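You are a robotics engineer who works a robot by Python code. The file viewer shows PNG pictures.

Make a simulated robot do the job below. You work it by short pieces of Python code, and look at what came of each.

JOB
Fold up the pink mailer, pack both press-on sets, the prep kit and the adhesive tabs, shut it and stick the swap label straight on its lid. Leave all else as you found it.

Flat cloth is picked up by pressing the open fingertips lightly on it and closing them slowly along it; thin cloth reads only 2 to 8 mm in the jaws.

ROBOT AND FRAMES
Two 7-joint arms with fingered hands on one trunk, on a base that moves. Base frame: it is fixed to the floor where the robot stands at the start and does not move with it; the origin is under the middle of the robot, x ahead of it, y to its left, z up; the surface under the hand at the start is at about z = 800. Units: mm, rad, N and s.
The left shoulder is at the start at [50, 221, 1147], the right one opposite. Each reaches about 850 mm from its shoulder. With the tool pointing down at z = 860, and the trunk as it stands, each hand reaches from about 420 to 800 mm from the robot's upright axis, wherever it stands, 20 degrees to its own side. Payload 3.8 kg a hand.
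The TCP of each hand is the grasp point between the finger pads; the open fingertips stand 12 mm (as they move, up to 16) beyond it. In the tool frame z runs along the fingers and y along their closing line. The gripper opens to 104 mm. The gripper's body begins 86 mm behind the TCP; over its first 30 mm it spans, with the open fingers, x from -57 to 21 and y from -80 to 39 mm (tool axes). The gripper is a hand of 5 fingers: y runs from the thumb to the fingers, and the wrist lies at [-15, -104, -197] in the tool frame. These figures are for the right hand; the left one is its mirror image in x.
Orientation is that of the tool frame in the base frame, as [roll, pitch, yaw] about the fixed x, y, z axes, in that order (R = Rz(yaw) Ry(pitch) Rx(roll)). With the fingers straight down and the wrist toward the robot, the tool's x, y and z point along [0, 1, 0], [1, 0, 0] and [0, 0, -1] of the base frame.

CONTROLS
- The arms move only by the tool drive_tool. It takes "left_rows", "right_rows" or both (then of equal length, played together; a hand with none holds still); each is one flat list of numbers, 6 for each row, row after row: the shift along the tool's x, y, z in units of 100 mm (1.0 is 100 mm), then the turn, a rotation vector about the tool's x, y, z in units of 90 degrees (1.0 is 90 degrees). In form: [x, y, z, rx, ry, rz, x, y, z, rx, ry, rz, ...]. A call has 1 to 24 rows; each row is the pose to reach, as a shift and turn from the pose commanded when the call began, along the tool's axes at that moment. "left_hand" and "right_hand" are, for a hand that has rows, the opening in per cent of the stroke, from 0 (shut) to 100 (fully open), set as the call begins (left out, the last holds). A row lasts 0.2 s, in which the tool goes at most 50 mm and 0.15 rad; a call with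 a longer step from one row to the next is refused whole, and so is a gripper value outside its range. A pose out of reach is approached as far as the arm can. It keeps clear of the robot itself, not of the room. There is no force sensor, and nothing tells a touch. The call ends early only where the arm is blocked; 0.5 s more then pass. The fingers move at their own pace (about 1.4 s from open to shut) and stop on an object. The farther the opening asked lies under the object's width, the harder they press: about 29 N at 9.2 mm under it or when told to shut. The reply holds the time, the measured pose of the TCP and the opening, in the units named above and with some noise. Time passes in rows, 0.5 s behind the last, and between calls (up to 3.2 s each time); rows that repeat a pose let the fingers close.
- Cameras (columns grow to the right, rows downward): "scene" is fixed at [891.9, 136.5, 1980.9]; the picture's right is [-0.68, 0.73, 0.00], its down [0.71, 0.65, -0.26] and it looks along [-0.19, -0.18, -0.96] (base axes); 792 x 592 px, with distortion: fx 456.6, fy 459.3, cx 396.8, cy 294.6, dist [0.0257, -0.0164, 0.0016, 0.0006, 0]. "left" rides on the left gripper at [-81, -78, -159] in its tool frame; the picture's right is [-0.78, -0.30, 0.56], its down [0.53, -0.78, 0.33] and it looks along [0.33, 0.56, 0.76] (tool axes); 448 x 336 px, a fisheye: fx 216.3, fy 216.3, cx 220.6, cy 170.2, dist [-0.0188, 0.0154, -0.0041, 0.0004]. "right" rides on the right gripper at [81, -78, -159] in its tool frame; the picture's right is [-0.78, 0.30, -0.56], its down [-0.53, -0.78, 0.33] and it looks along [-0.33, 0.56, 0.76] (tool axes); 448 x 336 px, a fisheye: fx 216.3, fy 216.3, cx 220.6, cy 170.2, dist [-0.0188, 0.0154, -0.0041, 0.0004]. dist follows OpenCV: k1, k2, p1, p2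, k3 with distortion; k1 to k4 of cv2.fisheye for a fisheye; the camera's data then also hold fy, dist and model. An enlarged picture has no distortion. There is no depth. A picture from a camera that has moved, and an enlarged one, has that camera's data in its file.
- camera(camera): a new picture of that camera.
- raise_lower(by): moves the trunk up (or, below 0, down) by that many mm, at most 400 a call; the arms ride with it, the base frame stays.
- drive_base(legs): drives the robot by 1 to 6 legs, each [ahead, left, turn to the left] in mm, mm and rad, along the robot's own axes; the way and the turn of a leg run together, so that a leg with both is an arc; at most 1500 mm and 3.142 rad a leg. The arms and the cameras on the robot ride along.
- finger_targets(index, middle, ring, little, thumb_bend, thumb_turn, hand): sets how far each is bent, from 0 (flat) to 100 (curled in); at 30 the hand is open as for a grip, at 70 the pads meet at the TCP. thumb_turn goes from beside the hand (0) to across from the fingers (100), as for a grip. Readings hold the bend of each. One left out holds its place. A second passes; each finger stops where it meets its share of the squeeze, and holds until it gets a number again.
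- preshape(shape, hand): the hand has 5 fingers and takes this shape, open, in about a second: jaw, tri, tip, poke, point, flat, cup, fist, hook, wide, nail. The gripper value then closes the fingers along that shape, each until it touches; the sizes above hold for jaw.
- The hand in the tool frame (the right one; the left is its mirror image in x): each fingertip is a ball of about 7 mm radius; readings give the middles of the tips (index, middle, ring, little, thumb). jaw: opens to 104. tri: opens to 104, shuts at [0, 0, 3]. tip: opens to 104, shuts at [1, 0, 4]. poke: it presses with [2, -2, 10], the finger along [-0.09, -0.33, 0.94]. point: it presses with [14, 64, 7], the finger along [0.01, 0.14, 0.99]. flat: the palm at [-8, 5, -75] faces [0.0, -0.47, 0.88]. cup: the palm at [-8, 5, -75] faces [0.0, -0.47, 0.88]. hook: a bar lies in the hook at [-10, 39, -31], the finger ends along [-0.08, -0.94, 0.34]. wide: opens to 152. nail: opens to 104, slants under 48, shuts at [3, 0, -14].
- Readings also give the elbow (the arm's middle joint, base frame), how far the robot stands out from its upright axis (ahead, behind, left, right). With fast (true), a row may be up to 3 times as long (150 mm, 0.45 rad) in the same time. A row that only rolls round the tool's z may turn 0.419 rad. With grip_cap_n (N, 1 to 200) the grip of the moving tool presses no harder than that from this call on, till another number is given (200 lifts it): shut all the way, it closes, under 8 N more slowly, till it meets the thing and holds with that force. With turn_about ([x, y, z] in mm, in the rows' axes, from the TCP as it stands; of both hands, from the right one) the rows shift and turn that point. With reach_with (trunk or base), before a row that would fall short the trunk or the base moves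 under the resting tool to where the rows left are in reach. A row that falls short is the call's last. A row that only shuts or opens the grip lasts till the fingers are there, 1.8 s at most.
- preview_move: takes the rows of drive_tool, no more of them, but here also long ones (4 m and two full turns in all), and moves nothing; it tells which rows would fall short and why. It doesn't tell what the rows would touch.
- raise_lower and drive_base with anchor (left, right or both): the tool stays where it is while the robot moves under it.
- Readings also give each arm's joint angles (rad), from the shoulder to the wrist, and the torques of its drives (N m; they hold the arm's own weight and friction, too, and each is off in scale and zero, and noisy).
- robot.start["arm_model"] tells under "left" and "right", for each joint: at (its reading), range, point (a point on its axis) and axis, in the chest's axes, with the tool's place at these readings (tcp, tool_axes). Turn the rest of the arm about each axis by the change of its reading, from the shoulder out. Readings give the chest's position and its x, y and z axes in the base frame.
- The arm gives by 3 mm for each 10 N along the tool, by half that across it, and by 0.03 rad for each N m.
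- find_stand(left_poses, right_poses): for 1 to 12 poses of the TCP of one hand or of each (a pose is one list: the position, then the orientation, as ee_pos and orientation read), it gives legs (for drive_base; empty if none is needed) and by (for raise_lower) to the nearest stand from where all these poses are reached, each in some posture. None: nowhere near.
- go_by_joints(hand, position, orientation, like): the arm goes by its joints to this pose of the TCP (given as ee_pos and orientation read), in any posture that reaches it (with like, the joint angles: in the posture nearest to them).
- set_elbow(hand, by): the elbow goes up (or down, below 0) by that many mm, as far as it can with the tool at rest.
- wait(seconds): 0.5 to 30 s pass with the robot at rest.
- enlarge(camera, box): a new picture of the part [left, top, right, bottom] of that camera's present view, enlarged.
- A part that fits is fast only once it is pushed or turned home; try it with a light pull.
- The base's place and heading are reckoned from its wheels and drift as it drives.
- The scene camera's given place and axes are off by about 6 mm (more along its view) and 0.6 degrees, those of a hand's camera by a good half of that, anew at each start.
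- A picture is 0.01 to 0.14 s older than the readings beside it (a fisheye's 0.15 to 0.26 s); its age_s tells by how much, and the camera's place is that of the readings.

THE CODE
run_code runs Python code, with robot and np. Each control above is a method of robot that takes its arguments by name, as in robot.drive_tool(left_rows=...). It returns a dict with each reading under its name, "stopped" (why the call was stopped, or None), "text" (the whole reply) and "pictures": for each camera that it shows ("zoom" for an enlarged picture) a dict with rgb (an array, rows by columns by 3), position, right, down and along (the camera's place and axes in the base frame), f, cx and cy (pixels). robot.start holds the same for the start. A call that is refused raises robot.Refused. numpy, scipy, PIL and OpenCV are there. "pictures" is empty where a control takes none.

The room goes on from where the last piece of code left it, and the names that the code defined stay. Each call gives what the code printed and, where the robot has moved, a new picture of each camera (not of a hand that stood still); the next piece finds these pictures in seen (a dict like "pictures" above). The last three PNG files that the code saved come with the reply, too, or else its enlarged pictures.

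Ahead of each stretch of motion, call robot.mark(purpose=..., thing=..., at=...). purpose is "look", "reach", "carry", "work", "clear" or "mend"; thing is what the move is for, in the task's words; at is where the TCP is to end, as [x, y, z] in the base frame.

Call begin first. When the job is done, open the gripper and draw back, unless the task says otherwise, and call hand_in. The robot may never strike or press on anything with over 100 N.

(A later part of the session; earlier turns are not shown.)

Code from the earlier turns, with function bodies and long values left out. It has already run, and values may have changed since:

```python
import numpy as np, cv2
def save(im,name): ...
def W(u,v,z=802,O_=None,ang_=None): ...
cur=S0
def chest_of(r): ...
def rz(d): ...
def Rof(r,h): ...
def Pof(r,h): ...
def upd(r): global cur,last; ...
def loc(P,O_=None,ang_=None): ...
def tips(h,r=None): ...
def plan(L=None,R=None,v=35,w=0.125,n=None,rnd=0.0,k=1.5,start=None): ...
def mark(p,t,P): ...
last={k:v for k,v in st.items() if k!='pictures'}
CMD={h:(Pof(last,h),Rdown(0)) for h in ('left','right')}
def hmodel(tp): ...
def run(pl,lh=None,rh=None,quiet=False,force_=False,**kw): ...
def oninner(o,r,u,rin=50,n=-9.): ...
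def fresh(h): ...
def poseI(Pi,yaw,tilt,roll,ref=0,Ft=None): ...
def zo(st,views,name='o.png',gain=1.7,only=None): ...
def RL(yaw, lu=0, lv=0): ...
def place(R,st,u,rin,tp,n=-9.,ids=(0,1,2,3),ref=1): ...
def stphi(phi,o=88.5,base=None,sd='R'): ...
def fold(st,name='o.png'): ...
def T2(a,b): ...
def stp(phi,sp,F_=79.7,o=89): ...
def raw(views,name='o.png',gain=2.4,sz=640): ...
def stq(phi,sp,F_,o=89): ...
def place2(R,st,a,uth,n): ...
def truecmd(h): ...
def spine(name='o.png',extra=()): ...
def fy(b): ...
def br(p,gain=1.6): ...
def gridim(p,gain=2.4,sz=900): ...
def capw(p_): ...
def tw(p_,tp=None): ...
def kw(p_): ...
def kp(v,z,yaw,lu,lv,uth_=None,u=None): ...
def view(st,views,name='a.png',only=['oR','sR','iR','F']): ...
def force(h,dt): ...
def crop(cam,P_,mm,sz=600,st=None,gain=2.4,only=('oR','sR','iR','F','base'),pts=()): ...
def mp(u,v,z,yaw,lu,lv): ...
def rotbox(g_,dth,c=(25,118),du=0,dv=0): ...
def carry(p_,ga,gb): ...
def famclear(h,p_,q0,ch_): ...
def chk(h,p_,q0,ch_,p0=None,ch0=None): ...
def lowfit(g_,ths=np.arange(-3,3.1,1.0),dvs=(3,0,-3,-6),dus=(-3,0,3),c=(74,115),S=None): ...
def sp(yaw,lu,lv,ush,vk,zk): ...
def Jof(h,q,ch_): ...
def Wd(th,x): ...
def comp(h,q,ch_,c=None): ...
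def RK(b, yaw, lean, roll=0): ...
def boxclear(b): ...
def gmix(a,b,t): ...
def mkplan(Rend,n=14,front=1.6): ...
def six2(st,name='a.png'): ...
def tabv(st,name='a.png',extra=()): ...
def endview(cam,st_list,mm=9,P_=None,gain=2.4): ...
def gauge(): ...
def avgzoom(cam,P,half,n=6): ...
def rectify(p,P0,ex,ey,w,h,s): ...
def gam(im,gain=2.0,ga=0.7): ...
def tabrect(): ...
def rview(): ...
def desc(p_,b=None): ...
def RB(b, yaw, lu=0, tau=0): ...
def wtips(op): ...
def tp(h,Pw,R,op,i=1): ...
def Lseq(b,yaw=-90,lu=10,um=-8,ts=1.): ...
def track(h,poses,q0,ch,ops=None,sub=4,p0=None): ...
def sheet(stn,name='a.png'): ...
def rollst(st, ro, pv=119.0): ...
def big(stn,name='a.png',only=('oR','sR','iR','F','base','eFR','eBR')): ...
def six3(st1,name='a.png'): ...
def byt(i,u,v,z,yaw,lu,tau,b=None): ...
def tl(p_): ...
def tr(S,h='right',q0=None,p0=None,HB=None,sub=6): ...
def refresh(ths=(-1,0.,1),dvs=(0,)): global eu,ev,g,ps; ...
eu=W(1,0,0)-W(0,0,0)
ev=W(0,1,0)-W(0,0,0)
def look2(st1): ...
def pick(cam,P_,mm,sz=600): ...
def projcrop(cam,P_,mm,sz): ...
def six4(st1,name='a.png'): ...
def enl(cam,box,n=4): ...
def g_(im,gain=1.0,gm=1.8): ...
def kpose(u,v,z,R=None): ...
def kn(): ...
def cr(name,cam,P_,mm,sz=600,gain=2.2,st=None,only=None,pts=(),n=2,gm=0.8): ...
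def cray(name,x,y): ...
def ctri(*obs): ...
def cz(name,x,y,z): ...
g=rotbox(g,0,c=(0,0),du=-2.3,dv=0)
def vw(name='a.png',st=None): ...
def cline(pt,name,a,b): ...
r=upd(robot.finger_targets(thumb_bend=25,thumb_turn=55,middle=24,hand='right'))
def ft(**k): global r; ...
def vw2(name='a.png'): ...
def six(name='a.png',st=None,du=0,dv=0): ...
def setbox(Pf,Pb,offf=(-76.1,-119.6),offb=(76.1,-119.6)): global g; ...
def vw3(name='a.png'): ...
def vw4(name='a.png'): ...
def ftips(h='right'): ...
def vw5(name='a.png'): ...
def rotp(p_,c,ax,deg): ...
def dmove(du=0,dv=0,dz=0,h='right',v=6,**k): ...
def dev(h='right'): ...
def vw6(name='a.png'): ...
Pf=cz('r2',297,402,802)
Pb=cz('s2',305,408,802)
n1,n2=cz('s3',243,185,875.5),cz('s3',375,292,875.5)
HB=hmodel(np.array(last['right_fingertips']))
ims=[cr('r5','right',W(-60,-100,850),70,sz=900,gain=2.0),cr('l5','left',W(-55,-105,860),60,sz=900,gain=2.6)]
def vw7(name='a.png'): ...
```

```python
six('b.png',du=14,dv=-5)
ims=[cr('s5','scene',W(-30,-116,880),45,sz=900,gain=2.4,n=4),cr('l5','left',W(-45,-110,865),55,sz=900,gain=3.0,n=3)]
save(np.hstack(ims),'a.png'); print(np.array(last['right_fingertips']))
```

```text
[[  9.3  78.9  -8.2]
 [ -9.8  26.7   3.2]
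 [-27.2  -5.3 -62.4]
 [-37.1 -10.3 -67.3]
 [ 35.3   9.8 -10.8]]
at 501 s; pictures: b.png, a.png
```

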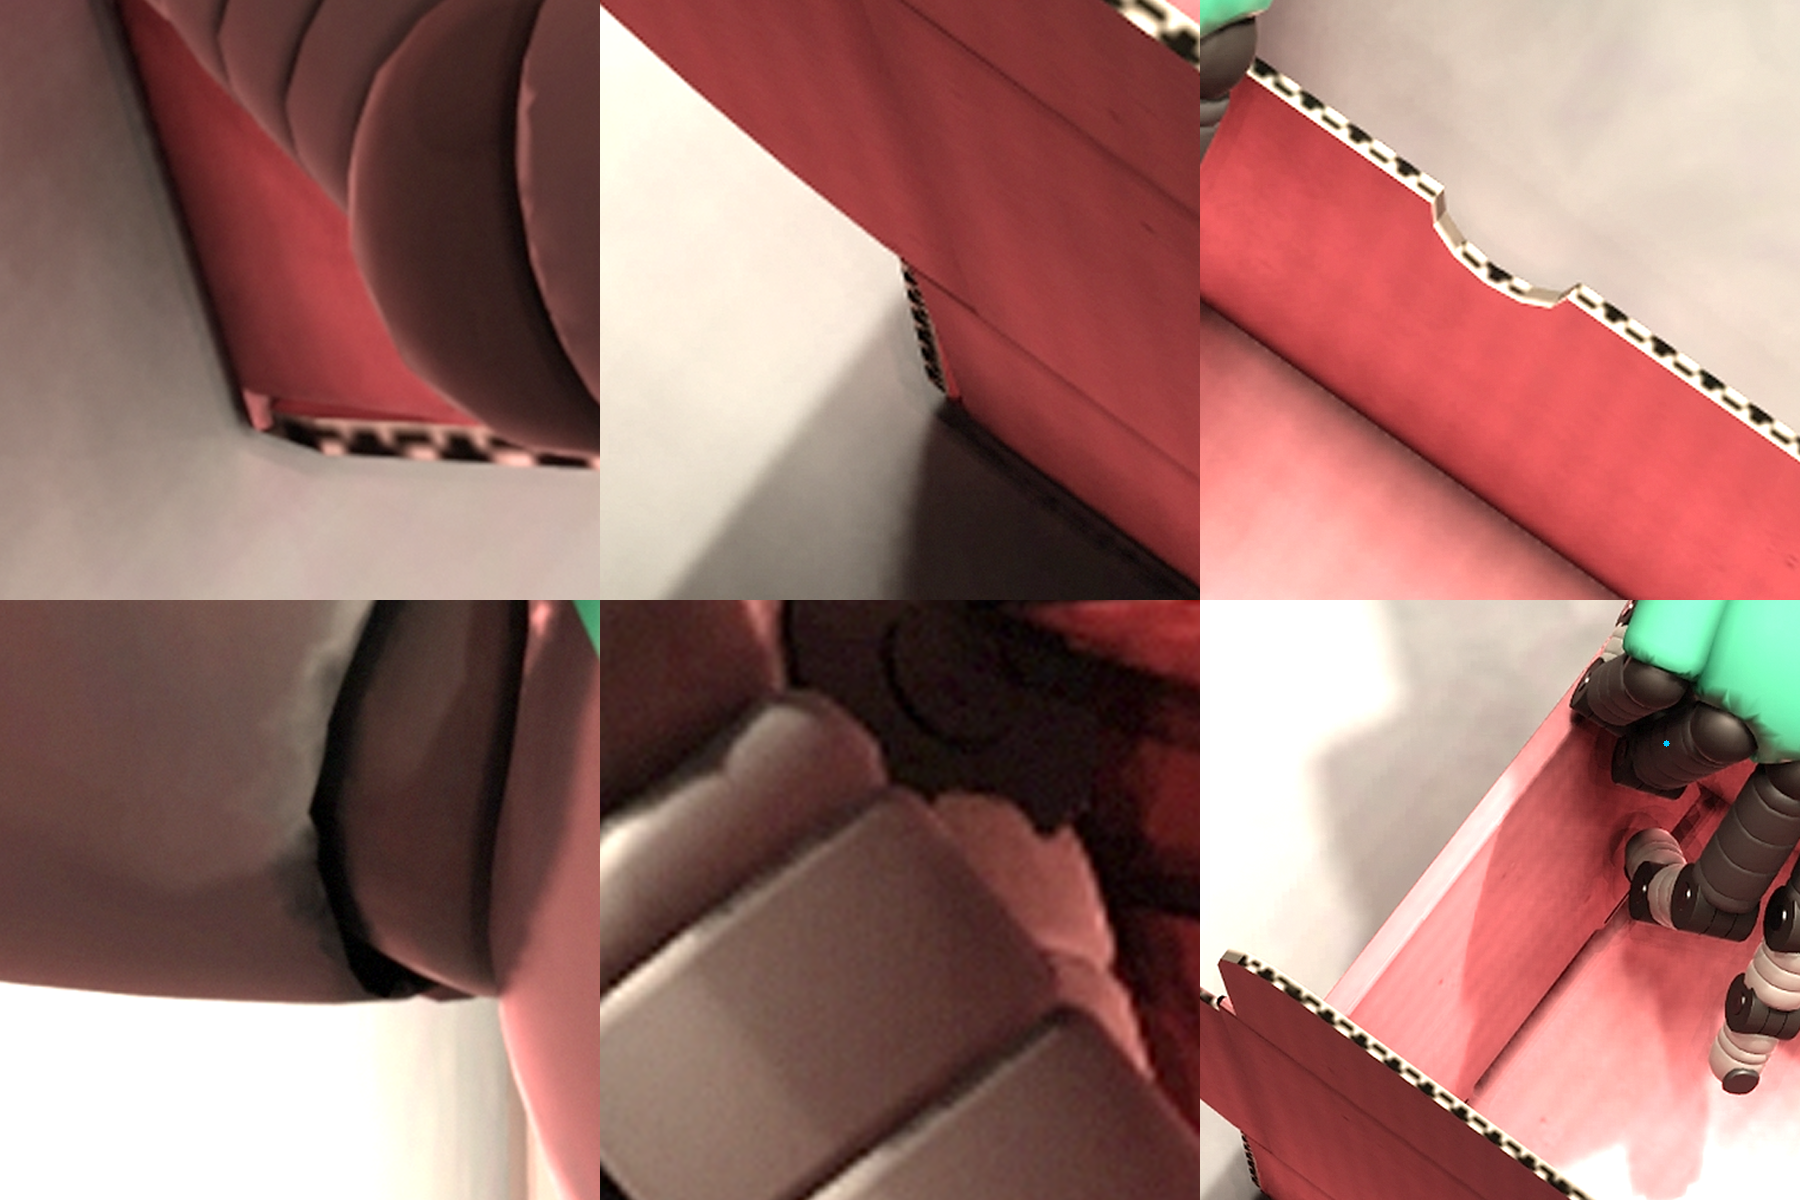

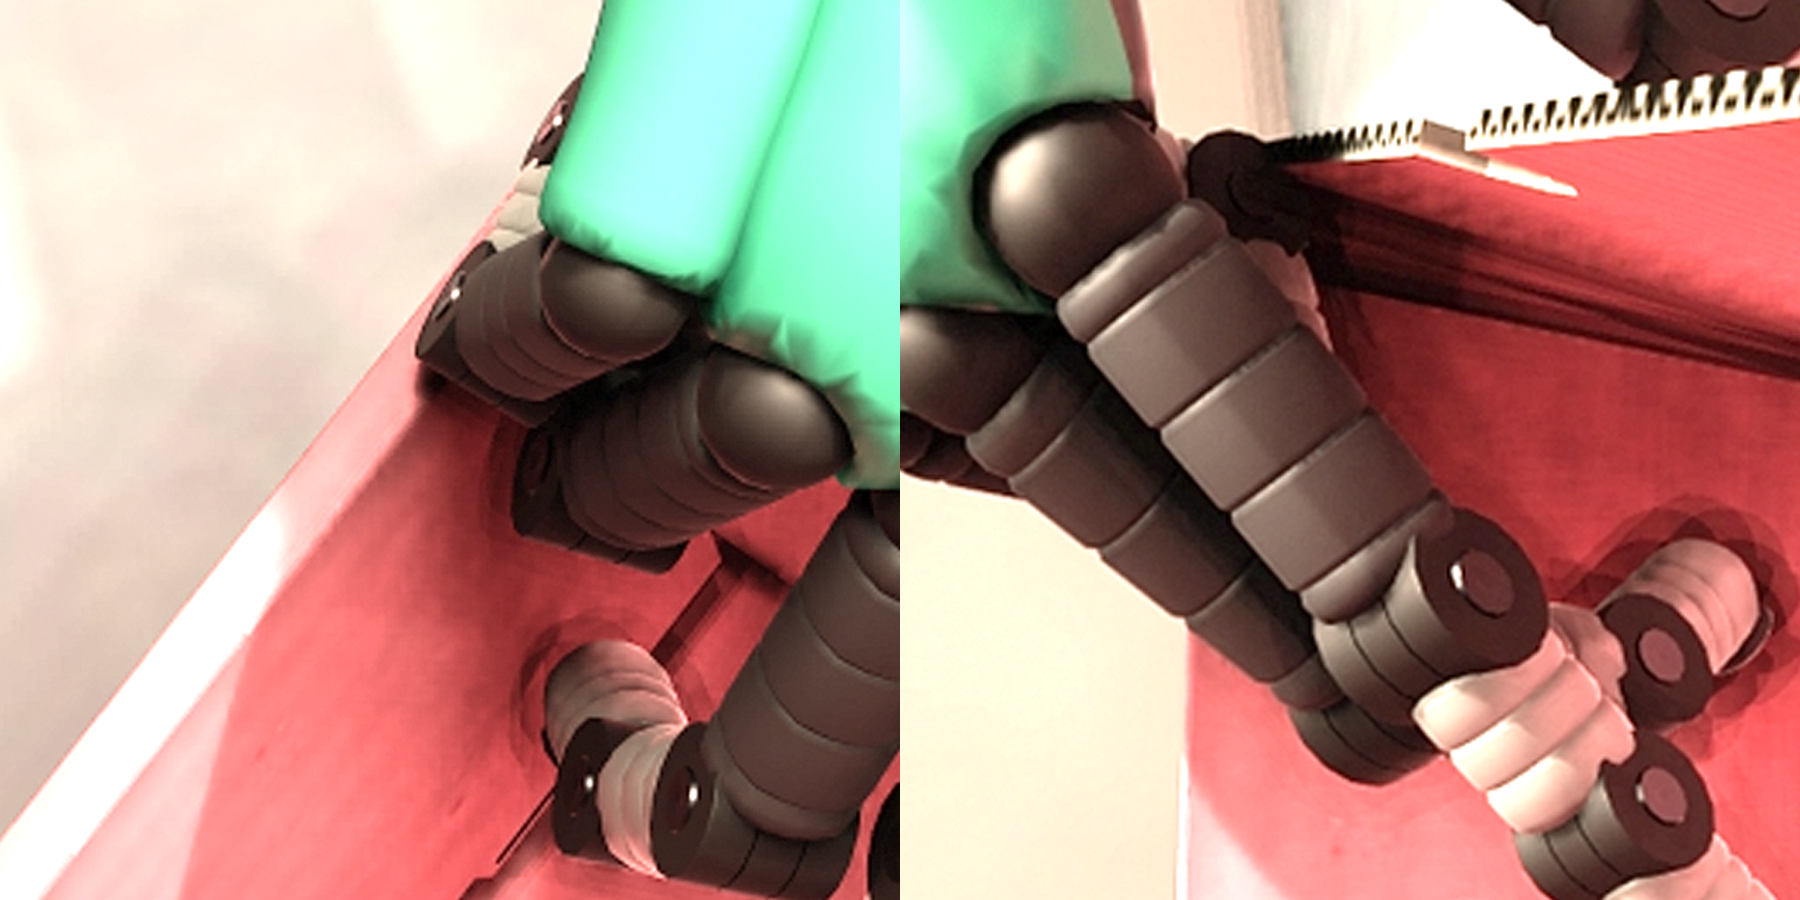

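```python
Pf=cz('r2',260,430,802); Pb=cz('s2',358,400,802); print(loc(Pf).round(1),loc(Pb).round(1))
n1,n2=cz('s3',238,182,875.5),cz('s3',373,287,875.5)
s1,s2=cz('s4',155,412,880),cz('s4',372,140,880)
setbox(Pf,Pb)
print('notch',loc(n1).round(1),loc(n2).round(1)); print('spine inner edge',loc(s1).round(1),loc(s2).round(1)); print(g['x'],g['y'],g['th'])
print('KN',kn(),loc(tips('right')).round()); print(desc((Pof(last,'right'),Rof(last,'right'))))
Pm,Rm=Pof(last,'right'),Rof(last,'right')
for nm,x in (('index',6),('middle',-10.5)):
    for y,z in ((40,5),(30,4),(20,4),(10,3),(0,0)): print(nm,y,loc(Pm+Rm@[x,y,z]).round())
ims=[cr('s6','scene',W(-74,118,850),60,sz=600,gain=1.6,st=g,only=('base','F')),cr('s7','scene',W(74,190,805),80,sz=600,gain=1.8,st=dict(g,oL=3,rL=0),only=('base','oL','iL')),cr('r6','right',W(-74,0,830),150,sz=600,gain=1.8,st=dict(g,F=82.5),only=('base','F'))]
save(np.hstack(ims),'a.png')
```

```text
[ -66.6 -127.5  802. ] [  86.1 -121.3  802. ]
len 152.8 dth 2.32 centre moved [ 4.9 -4.9]
notch [-81.6 -13.2 875.5] [-80.2   9.5 875.5]
spine inner edge [  43.9 -114.1  880. ] [ -39.  -113.1  880. ]
630.7357244194837 12.395455634120239 6.230099541792445
KN [-54.3 -96.6 870.4] [[ -13.  -43.  834.]
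 [ -44.  -90.  829.]
 [ -79. -102.  894.]
 [ -79. -111.  902.]
 [ -84.  -60.  823.]]
([-72.0, -97.0, 826.0], 'y', [0.83, 0.56, 0.05], 'z', [0.26, -0.29, -0.92])
index 40 [-41. -71. 821.]
index 30 [-49. -76. 822.]
index 20 [-57. -82. 821.]
index 10 [-66. -87. 822.]
index 0 [-75. -92. 824.]
middle 40 [-32. -84. 828.]
middle 30 [-41. -89. 828.]
middle 20 [-49. -95. 828.]
middle 10 [ -58. -100.  828.]
middle 0 [ -67. -105.  830.]
Traceback (most recent call last):
  File "code437", line 5, in cr
    p=avgzoom(cam,P_,half,n); uv=proj(p,P_)[0]; hw=mm*p['f']/d
  File "code381", line 2, in avgzoom
    ps=[zat(cam,P,half) for i in range(n)]
        ~~~^^^^^^^^^^^^
  File "code25", line 15, in zat
    return zoom(cam,[x-half,y-hy,x+half,y+hy])
  File "code25", line 7, in zoom
    def zoom(cam,box): return fixp(cam,robot.enlarge(camera=cam,box=[int(b) for b in box])['pictures']['zoom'])
                                       ~~~~~~~~~~~~~^^^^^^^^^^^^^^^^^^^^^^^^^^^^^^^^^^^^^^
Refused: -73 is not a number from 0 to 336
at 501 s; pictures: 6212_zoom.png, 6215_zoom.png, 6217_zoom.png
```

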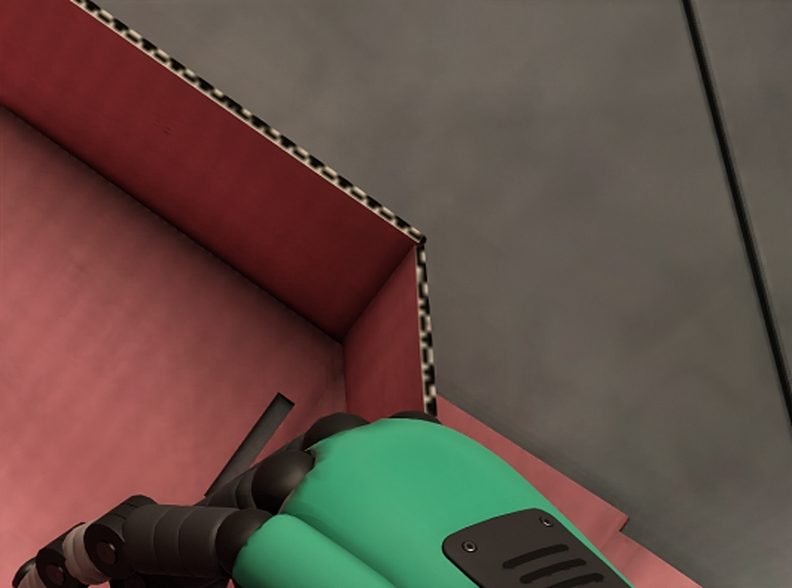

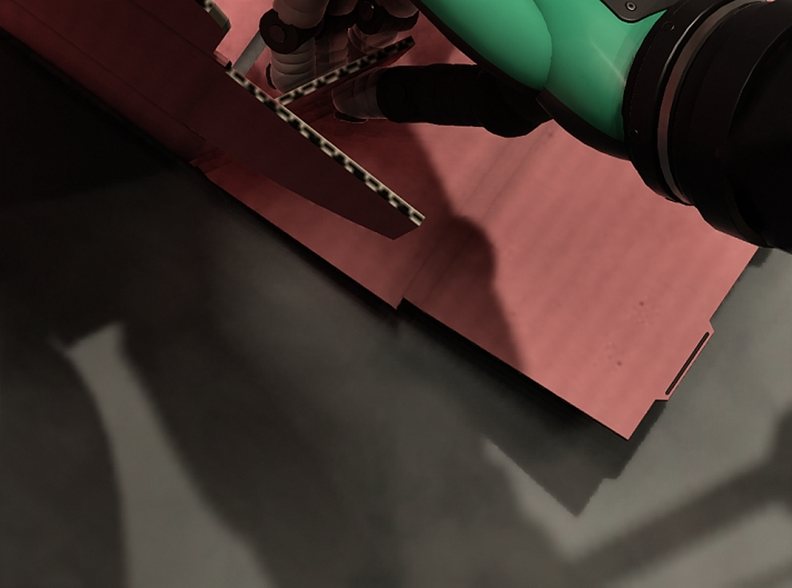

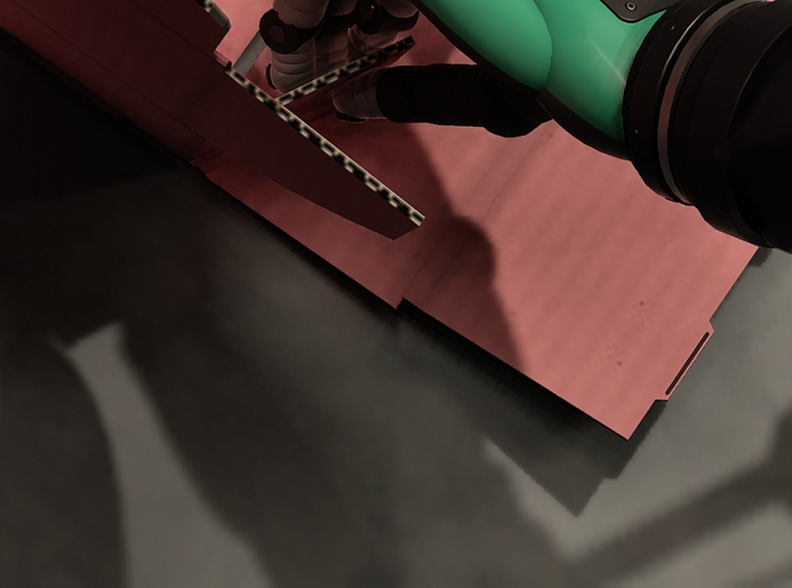

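```python
ch=chest_of(last)
PK=np.array([-2,-2,10.]); 
def pokeL(u,v,z,yaw,lu,tau):
    R=RB(g,yaw,lu,tau); return (W(u,v,z)-R@PK,R)
print(desc(CMD['left']))
up=(CMD['left'][0]+[0,0,85],CMD['left'][1])
for yaw,lu,tau in [(-80,10,20),(-80,15,25),(-70,15,20),(-60,15,20),(-80,20,30),(-90,10,25),(-50,20,15)]:
    p_=pokeL(5,-113,880,yaw,lu,tau); p2=(p_[0]+[0,0,-25],p_[1]); p1=(p_[0]+[0,0,35],p_[1])
    o,q,el=tr([up,p1,p_,p2],h='left')
    fd=rz(-g['th'])@p_[1]@np.array([0.09,-0.33,0.94])
    print(yaw,lu,tau,o,q,el,'finger',fd.round(2),'wrist',loc(p_[0]+p_[1]@[15,-104,-197]).round(),'cam',loc(p_[0]+p_[1]@[-81,-78,-159]).round())
print('right cam',loc(np.array(cur['right']['position'])).round(),'wrist',loc(Pm+Rm@[-15,-104,-197]).round())
print(np.array(robot.start['arm_model']['left']['range']).round(2))
```

```text
([25.0, 135.0, 834.0], 'y', [-0.52, -0.85, -0.0], 'z', [0.46, -0.28, -0.84])
-80 10 20 ['e0 m0.81 c166', 'e0 m1.08 c305', 'e0 m1.04 c302', 'e0 m0.99 c301'] [ 0.91  0.59 -1.02  1.05  1.86 -0.59 -1.16] [ 344.  256. 1089.] finger [ 0.2  -0.   -0.98] wrist [ -24.   55. 1037.] cam [-109.    2. 1000.]
-80 15 25 ['e0 m0.81 c166', 'e0 m0.97 c296', 'e0 m0.92 c293', 'e0 m0.88 c293'] [ 0.83  0.6  -0.94  1.09  1.98 -0.54 -1.39] [ 332.  265. 1074.] finger [ 0.29 -0.09 -0.95] wrist [ -33.   68. 1019.] cam [-116.   14.  979.]
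-70 15 20 ['e0 m0.81 c166', 'e0 m1.15 c296', 'e0 m1.12 c299', 'e0 m1.07 c298'] [ 0.9   0.67 -1.13  1.21  1.66 -0.34 -0.82] [ 340.  278. 1092.] finger [ 0.23 -0.   -0.97] wrist [ -55.   53. 1029.] cam [-129.  -13.  993.]
-60 15 20 ['e0 m0.81 c166', 'e0 m1.08 c288', 'e0 m1.14 c294', 'e0 m1.11 c299'] [ 0.96  0.71 -1.26  1.29  1.2  -0.22 -0.14] [ 344.  286. 1103.] finger [ 0.17 -0.01 -0.99] wrist [ -72.   49. 1027.] cam [-137.  -30.  997.]
-80 20 30 ['e0 m0.81 c166', 'e0 m0.82 c288', 'e0 m0.77 c287', 'e0 m0.74 c288'] [ 0.74  0.58 -0.83  1.09  2.12 -0.54 -1.66] [ 319.  267. 1059.] finger [ 0.37 -0.18 -0.91] wrist [ -40.   80. 1000.] cam [-120.   24.  958.]
-90 10 25 ['e0 m0.81 c166', 'e0 m0.88 c300', 'e0 m0.85 c299', 'e0 m0.83 c300'] [ 0.9   0.52 -0.92  0.9   2.04 -0.77 -1.55] [ 344.  239. 1083.] finger [ 0.26 -0.1  -0.96] wrist [  -3.   67. 1025.] cam [-94.  27. 985.]
-50 20 15 ['e0 m0.81 c166', 'e0 m0.98 c251', 'e0 m1.05 c258', 'e0 m1.02 c265'] [ 0.72  0.62 -0.93  1.4   0.43 -0.44  0.4 ] [ 315.  277. 1057.] finger [ 0.2   0.06 -0.98] wrist [-105.   27. 1028.] cam [-153.  -62.  994.]
right cam [-219.  -29.  937.] wrist [-201. -108. 1008.]
[[-1.15  2.97]
 [-0.4   2.57]
 [-2.57  2.57]
 [ 0.03  2.51]
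 [-2.86  2.86]
 [-2.01  2.01]
 [-3.    3.  ]]
at 501 s; pictures: none, as the robot has not moved
```

```python
mark('reach','pink mailer: front wall',CMD['right'][0])
ft(thumb_bend=58,thumb_turn=91); print(np.array(r['right_fingertips'])[4])
def vw8(name='a.png'):
    ims=[cr('r5','right',W(-65,-95,845),65,sz=600,gain=2.0),cr('l5','left',W(-45,-105,845),60,sz=600,gain=2.6),cr('s4','scene',W(-25,-100,860),75,gain=2.2)]
    save(np.hstack(ims),name)
vw8()
```

```text
bend [15.0, 54.0, 100.0, 100.0, 52.0, 84.0] dev [-0.4 -0.6  0.9] KN [-54.  -95.8 872.2] tips [[-13.0, -42.0, 836.0], [-42.0, -89.0, 829.0], [-109.0, -91.0, 816.0]]
[ 26.5 -29.2   0. ]
at 502 s; pictures: scene, right, a.png
```

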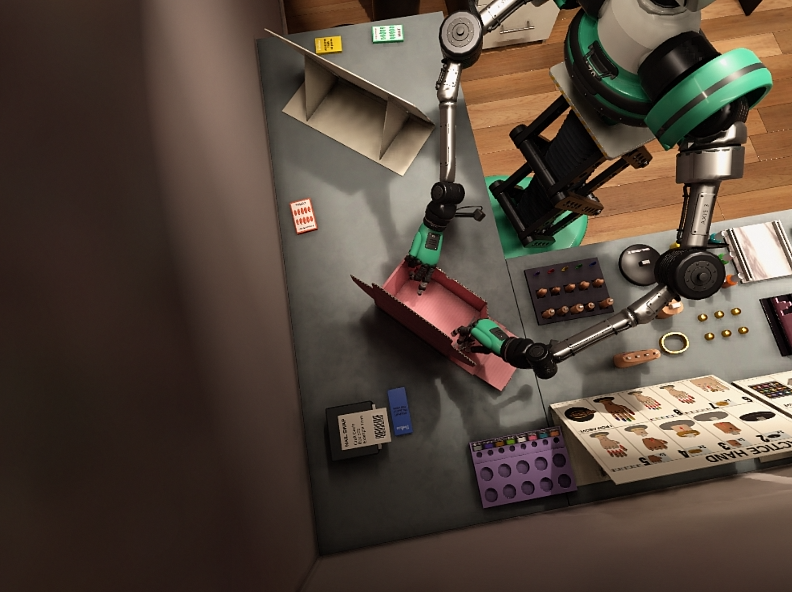

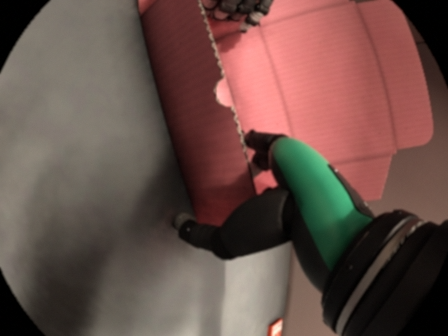

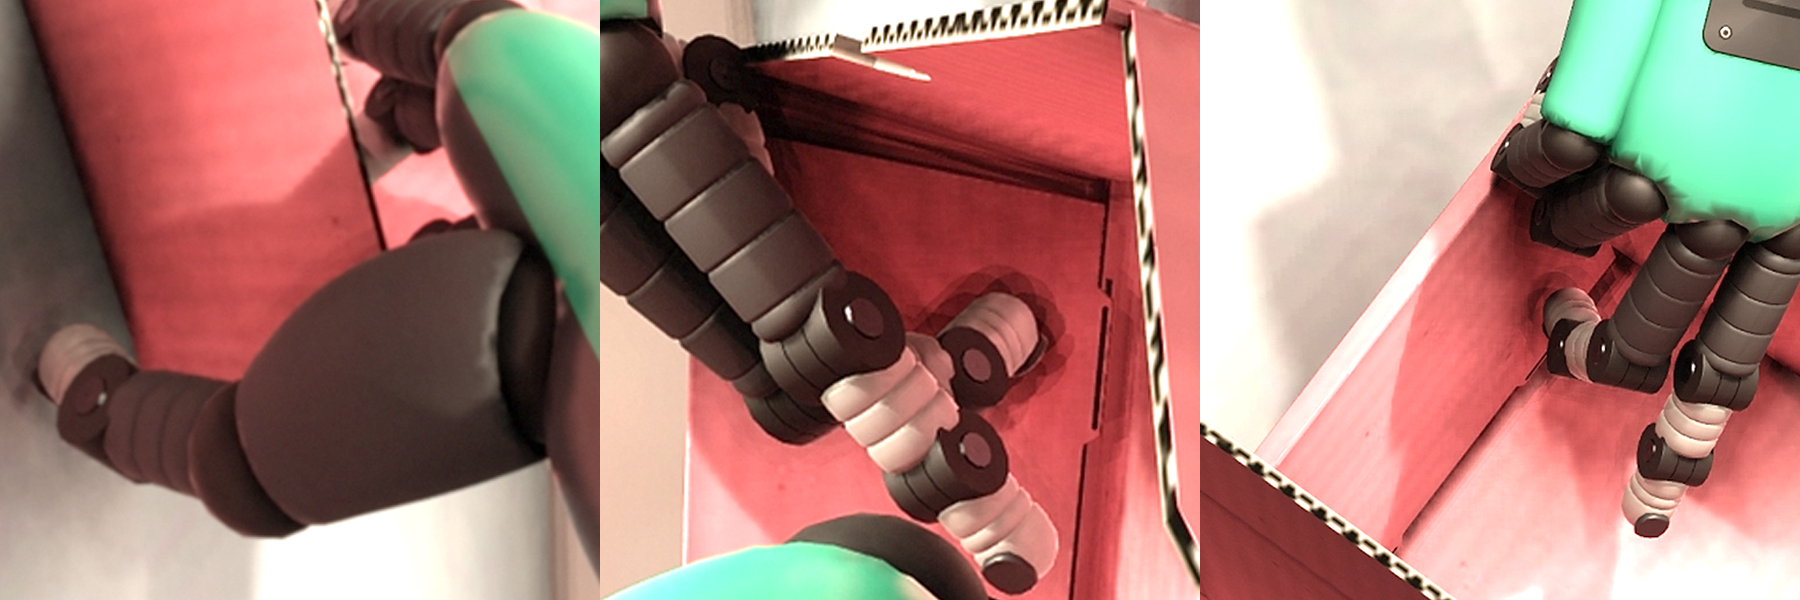

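```python
ft(index=73,thumb_bend=73,thumb_turn=91); print(np.array(r['right_fingertips'])[[0,1,4]])
vw8(); print(ftips().round(1)[[0,1,4]])
```

```text
bend [51.0, 54.0, 100.0, 100.0, 72.0, 95.0] dev [-0.8  0.2  0.5] KN [-54.  -95.  871.6] tips [[-50.0, -74.0, 821.0], [-43.0, -88.0, 829.0], [-81.0, -90.0, 821.0]]
[[ 7.7 29.4  6. ]
 [-9.9 27.7  4.5]
 [11.  -5.1  2.6]]
[[ 8.6 29.9  5.9]
 [-9.6 27.6  3.7]
 [12.2 -5.2  2.3]]
at 503 s; pictures: scene, right, a.png
```

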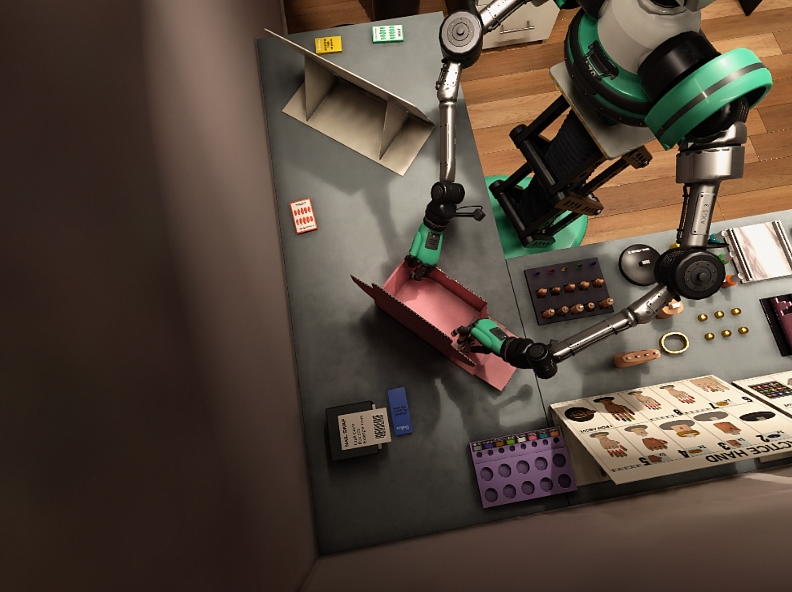

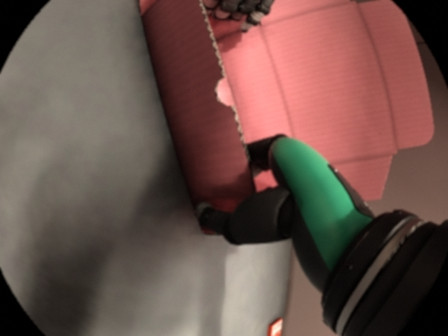

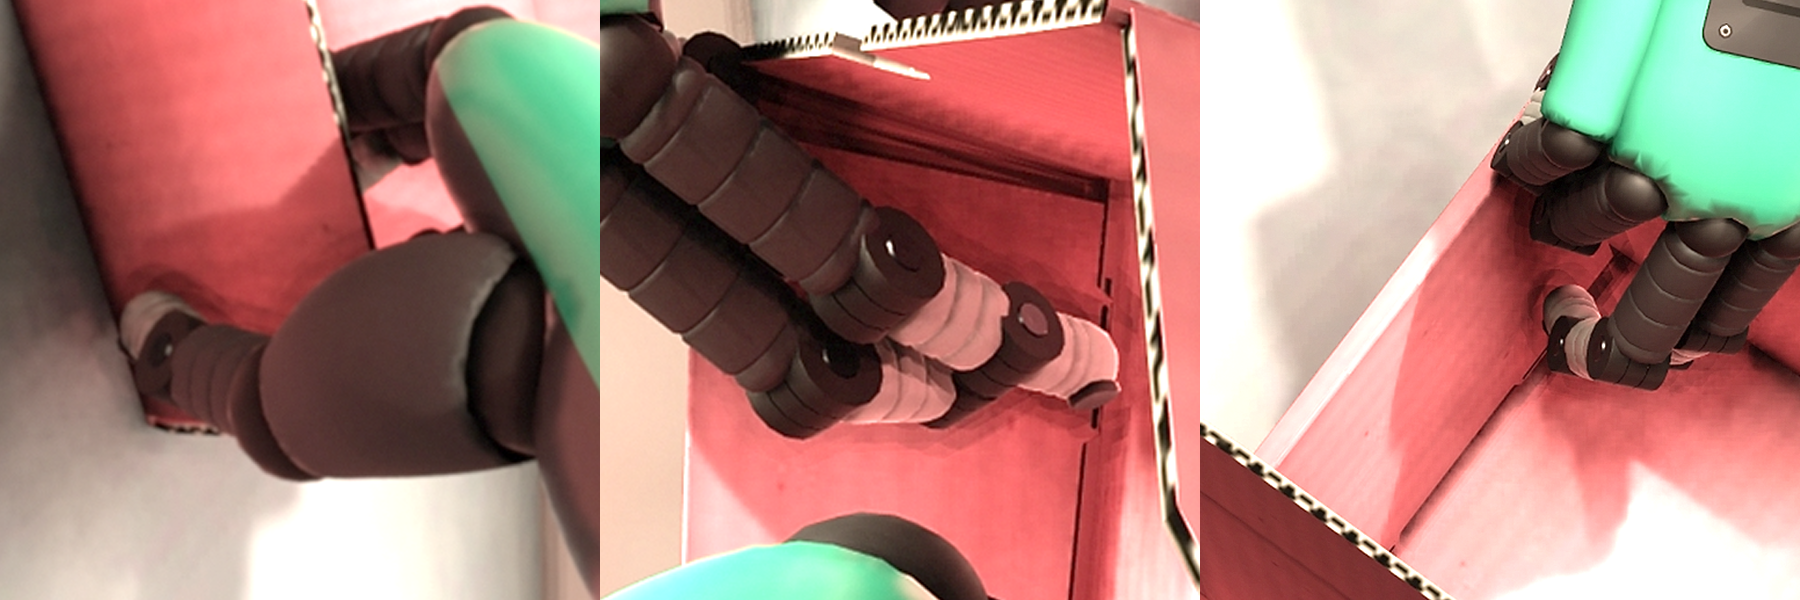

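```python
ft(index=74,middle=72); print(np.array(r['right_fingertips'])[[0,1,4]])
vw8(); print(ftips().round(1)[[0,1,4]])
```

```text
bend [72.0, 57.0, 100.0, 100.0, 72.0, 95.0] dev [1.5 0.1 1.3] KN [-52.  -95.2 872.5] tips [[-68.0, -88.0, 826.0], [-43.0, -93.0, 828.0], [-81.0, -90.0, 822.0]]
[[  4.9   5.3   0.4]
 [-11.4  22.9   6.3]
 [ 11.9  -6.8   1.5]]
[[  5.7   4.7   1.2]
 [-10.7  21.9   6. ]
 [ 12.6  -7.4   1.9]]
at 504 s; pictures: scene, right, a.png
```

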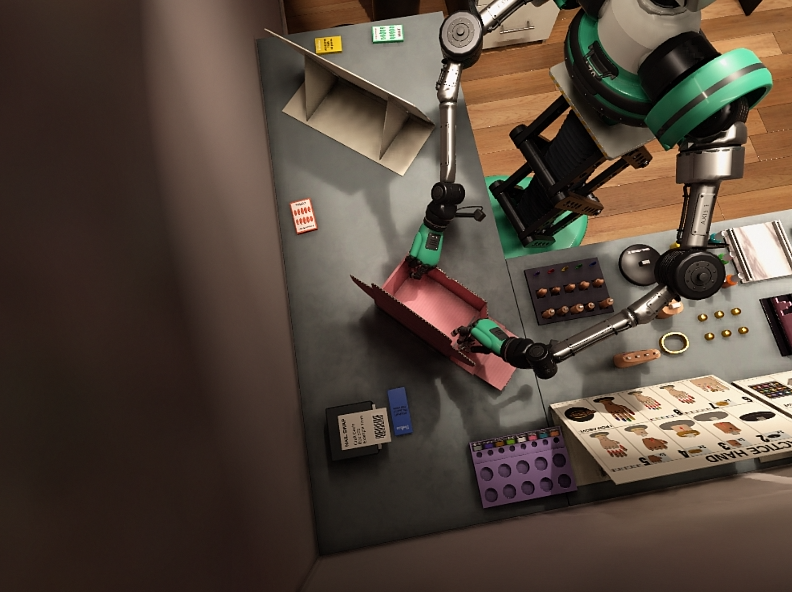

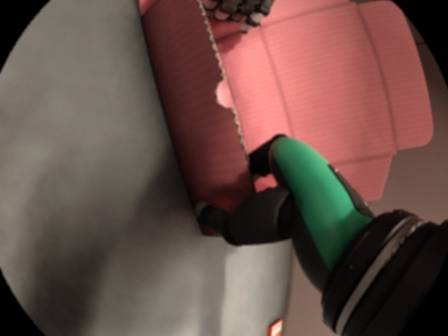

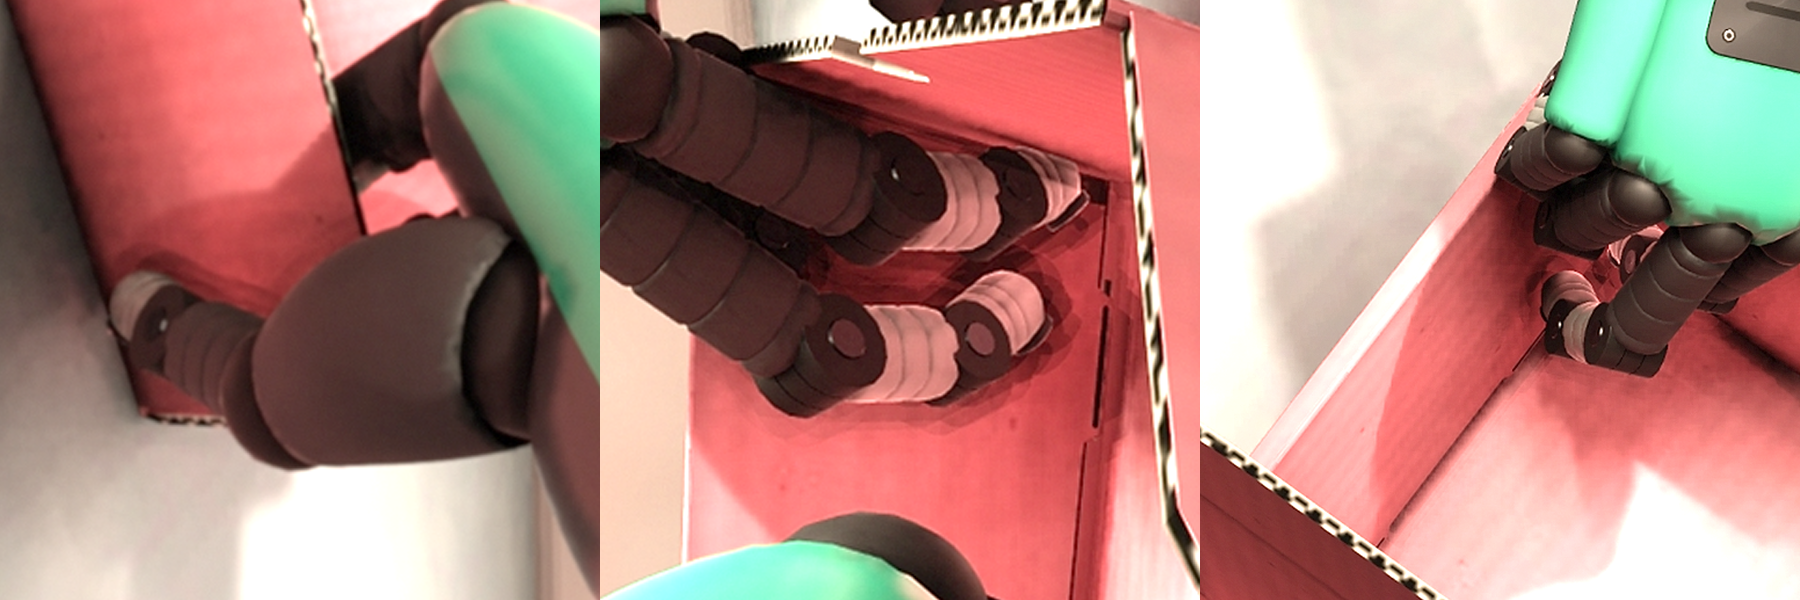

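```python
pw=pokeL(8,-85,915,-80,10,20)
mark('reach','pink mailer: top of the right wall',pw[0])
P0,R0=CMD['left']
p1=(P0+[0,0,3],R0); p2=(P0-10*eu-8*ev+[0,0,80],R0)
pl=plan(L=[p2,pw],v=30,rnd=30)
pl['left']=[(P0,R0),(P0,R0),p1]+list(pl['left']); print(len(pl['left']))
run(pl,lh=45)
r=upd(robot.preshape(shape='poke',hand='left')); print(np.array(r['left_fingertips']),r['left_opening'])
ims=[cr('s6','scene',W(0,0,850),190,sz=900,gain=1.8),cr('l6','left',W(0,-100,850),100,sz=900,gain=2)]
save(np.hstack(ims),'a.png')
```

```text
15
L loc [  8.8 -83.5 925.2] dev [ 0.2 -0.4 -0. ] drot [0.2 0.1 0.2] open 68.1 q [ 0.98  0.75 -1.04  1.25  1.82 -0.63 -0.98] elb [ 349.  298. 1116.]
R loc [-71.4 -94.2 828.7] dev [-0.2  0.8  1.6] drot [0.1 0.2 0. ] open 0.2 q [ 1.29  0.06 -1.84  1.11 -2.46  0.57 -2.71] elb [ 207. -305. 1142.]
  sign clr 36 chest [-13.7, 5.4, 1245.7] t 509.0 stopped None
[[ -2.5   2.9   3.6]
 [  9.7  -4.9 -42.4]
 [ 24.6  -7.5 -52.9]
 [ 38.5  -7.5 -55.8]
 [-11.   -0.2 -37.6]] 0.0
at 511 s; pictures: scene, left, a.png
```

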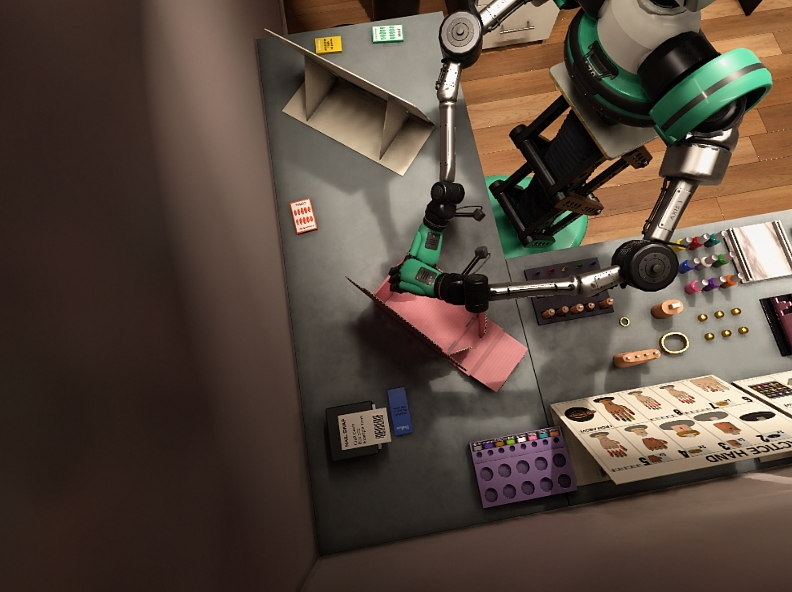

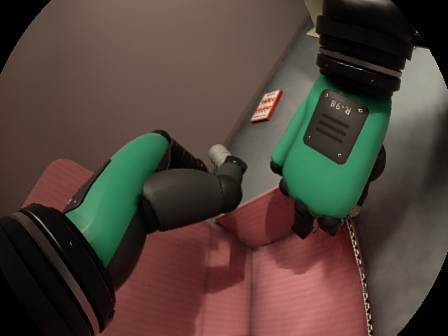

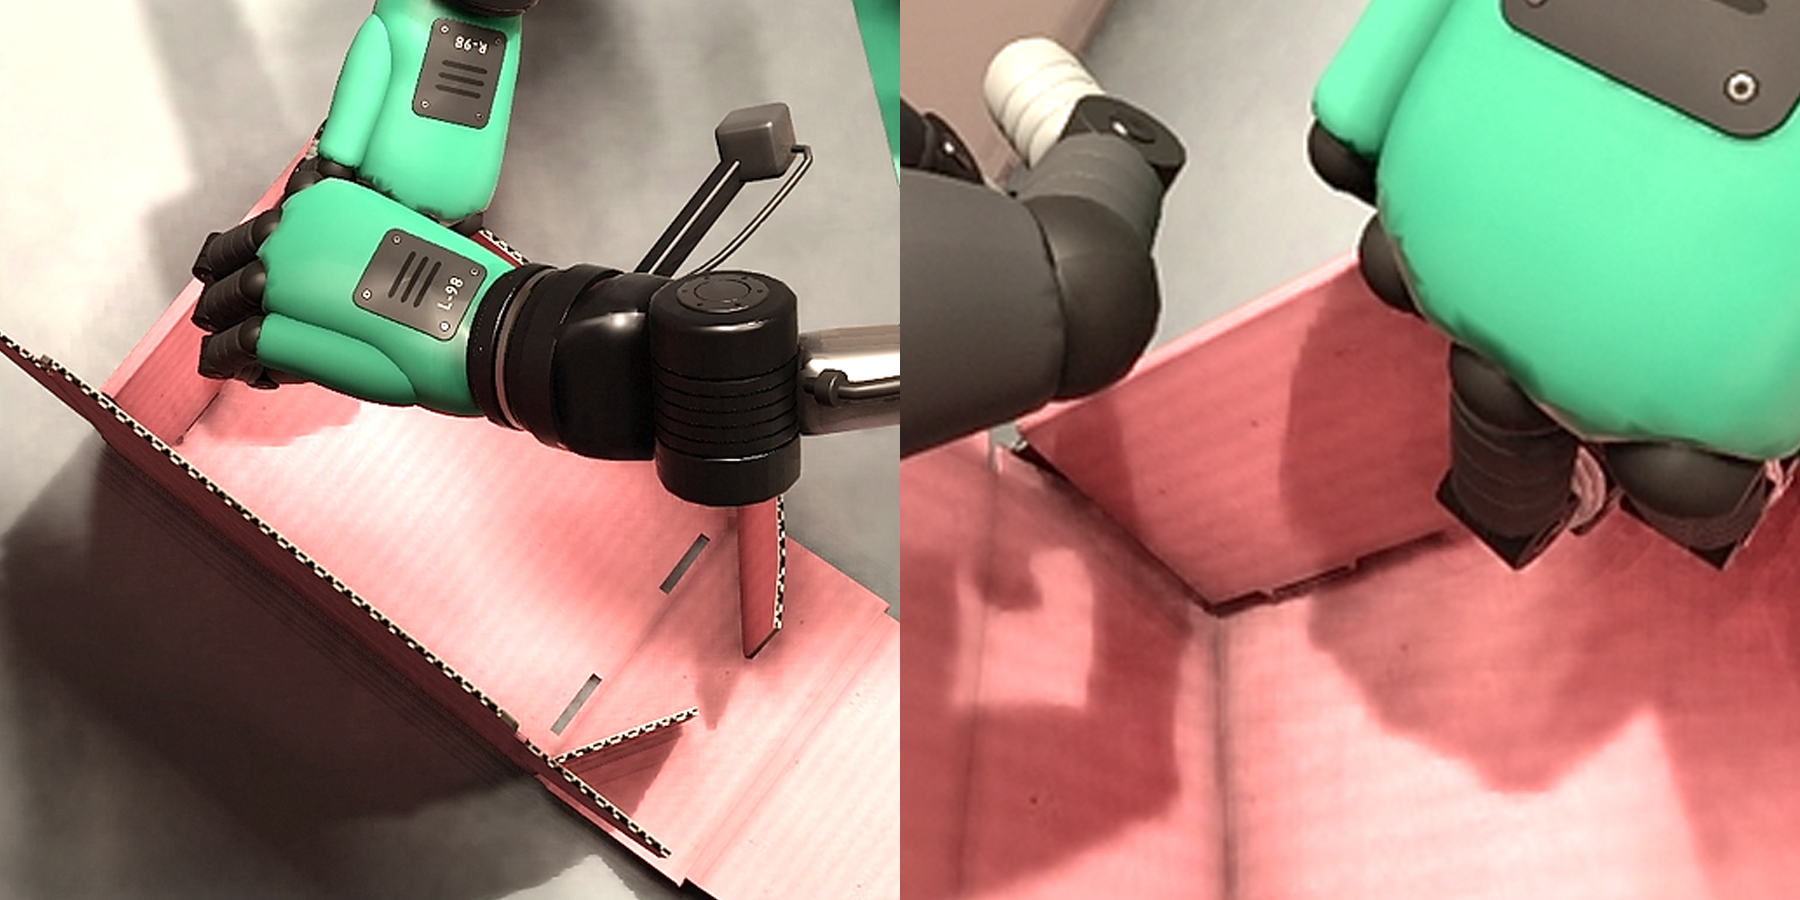

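```python
TL=tips('left')
ims=[cr('s5','scene',W(45,-112,875),35,sz=600,gain=2.0,n=3,pts=[W(u,v,880.5) for u in (35,55) for v in (-110,-114,-118)]),cr('l5','left',W(20,-108,885),45,sz=600,gain=1.8,n=3,pts=[TL[0],TL[4]]+[W(u,v,880.5) for u in (0,25) for v in (-110,-114,-118)]),cr('l6','left',W(50,-100,810),30,sz=600,gain=2.2,n=3)]
ims2=[cr('r2','right',W(-74,-116,803),22,gain=2),cr('s2','scene',W(74,-120,840),30),cr('s3','scene',W(0,112,804),65,gain=1.5,st=g,only=('base',))]
save(np.vstack([np.hstack(ims),np.hstack(ims2)]),'a.png')
```

```text
at 511 s; pictures: a.png
```

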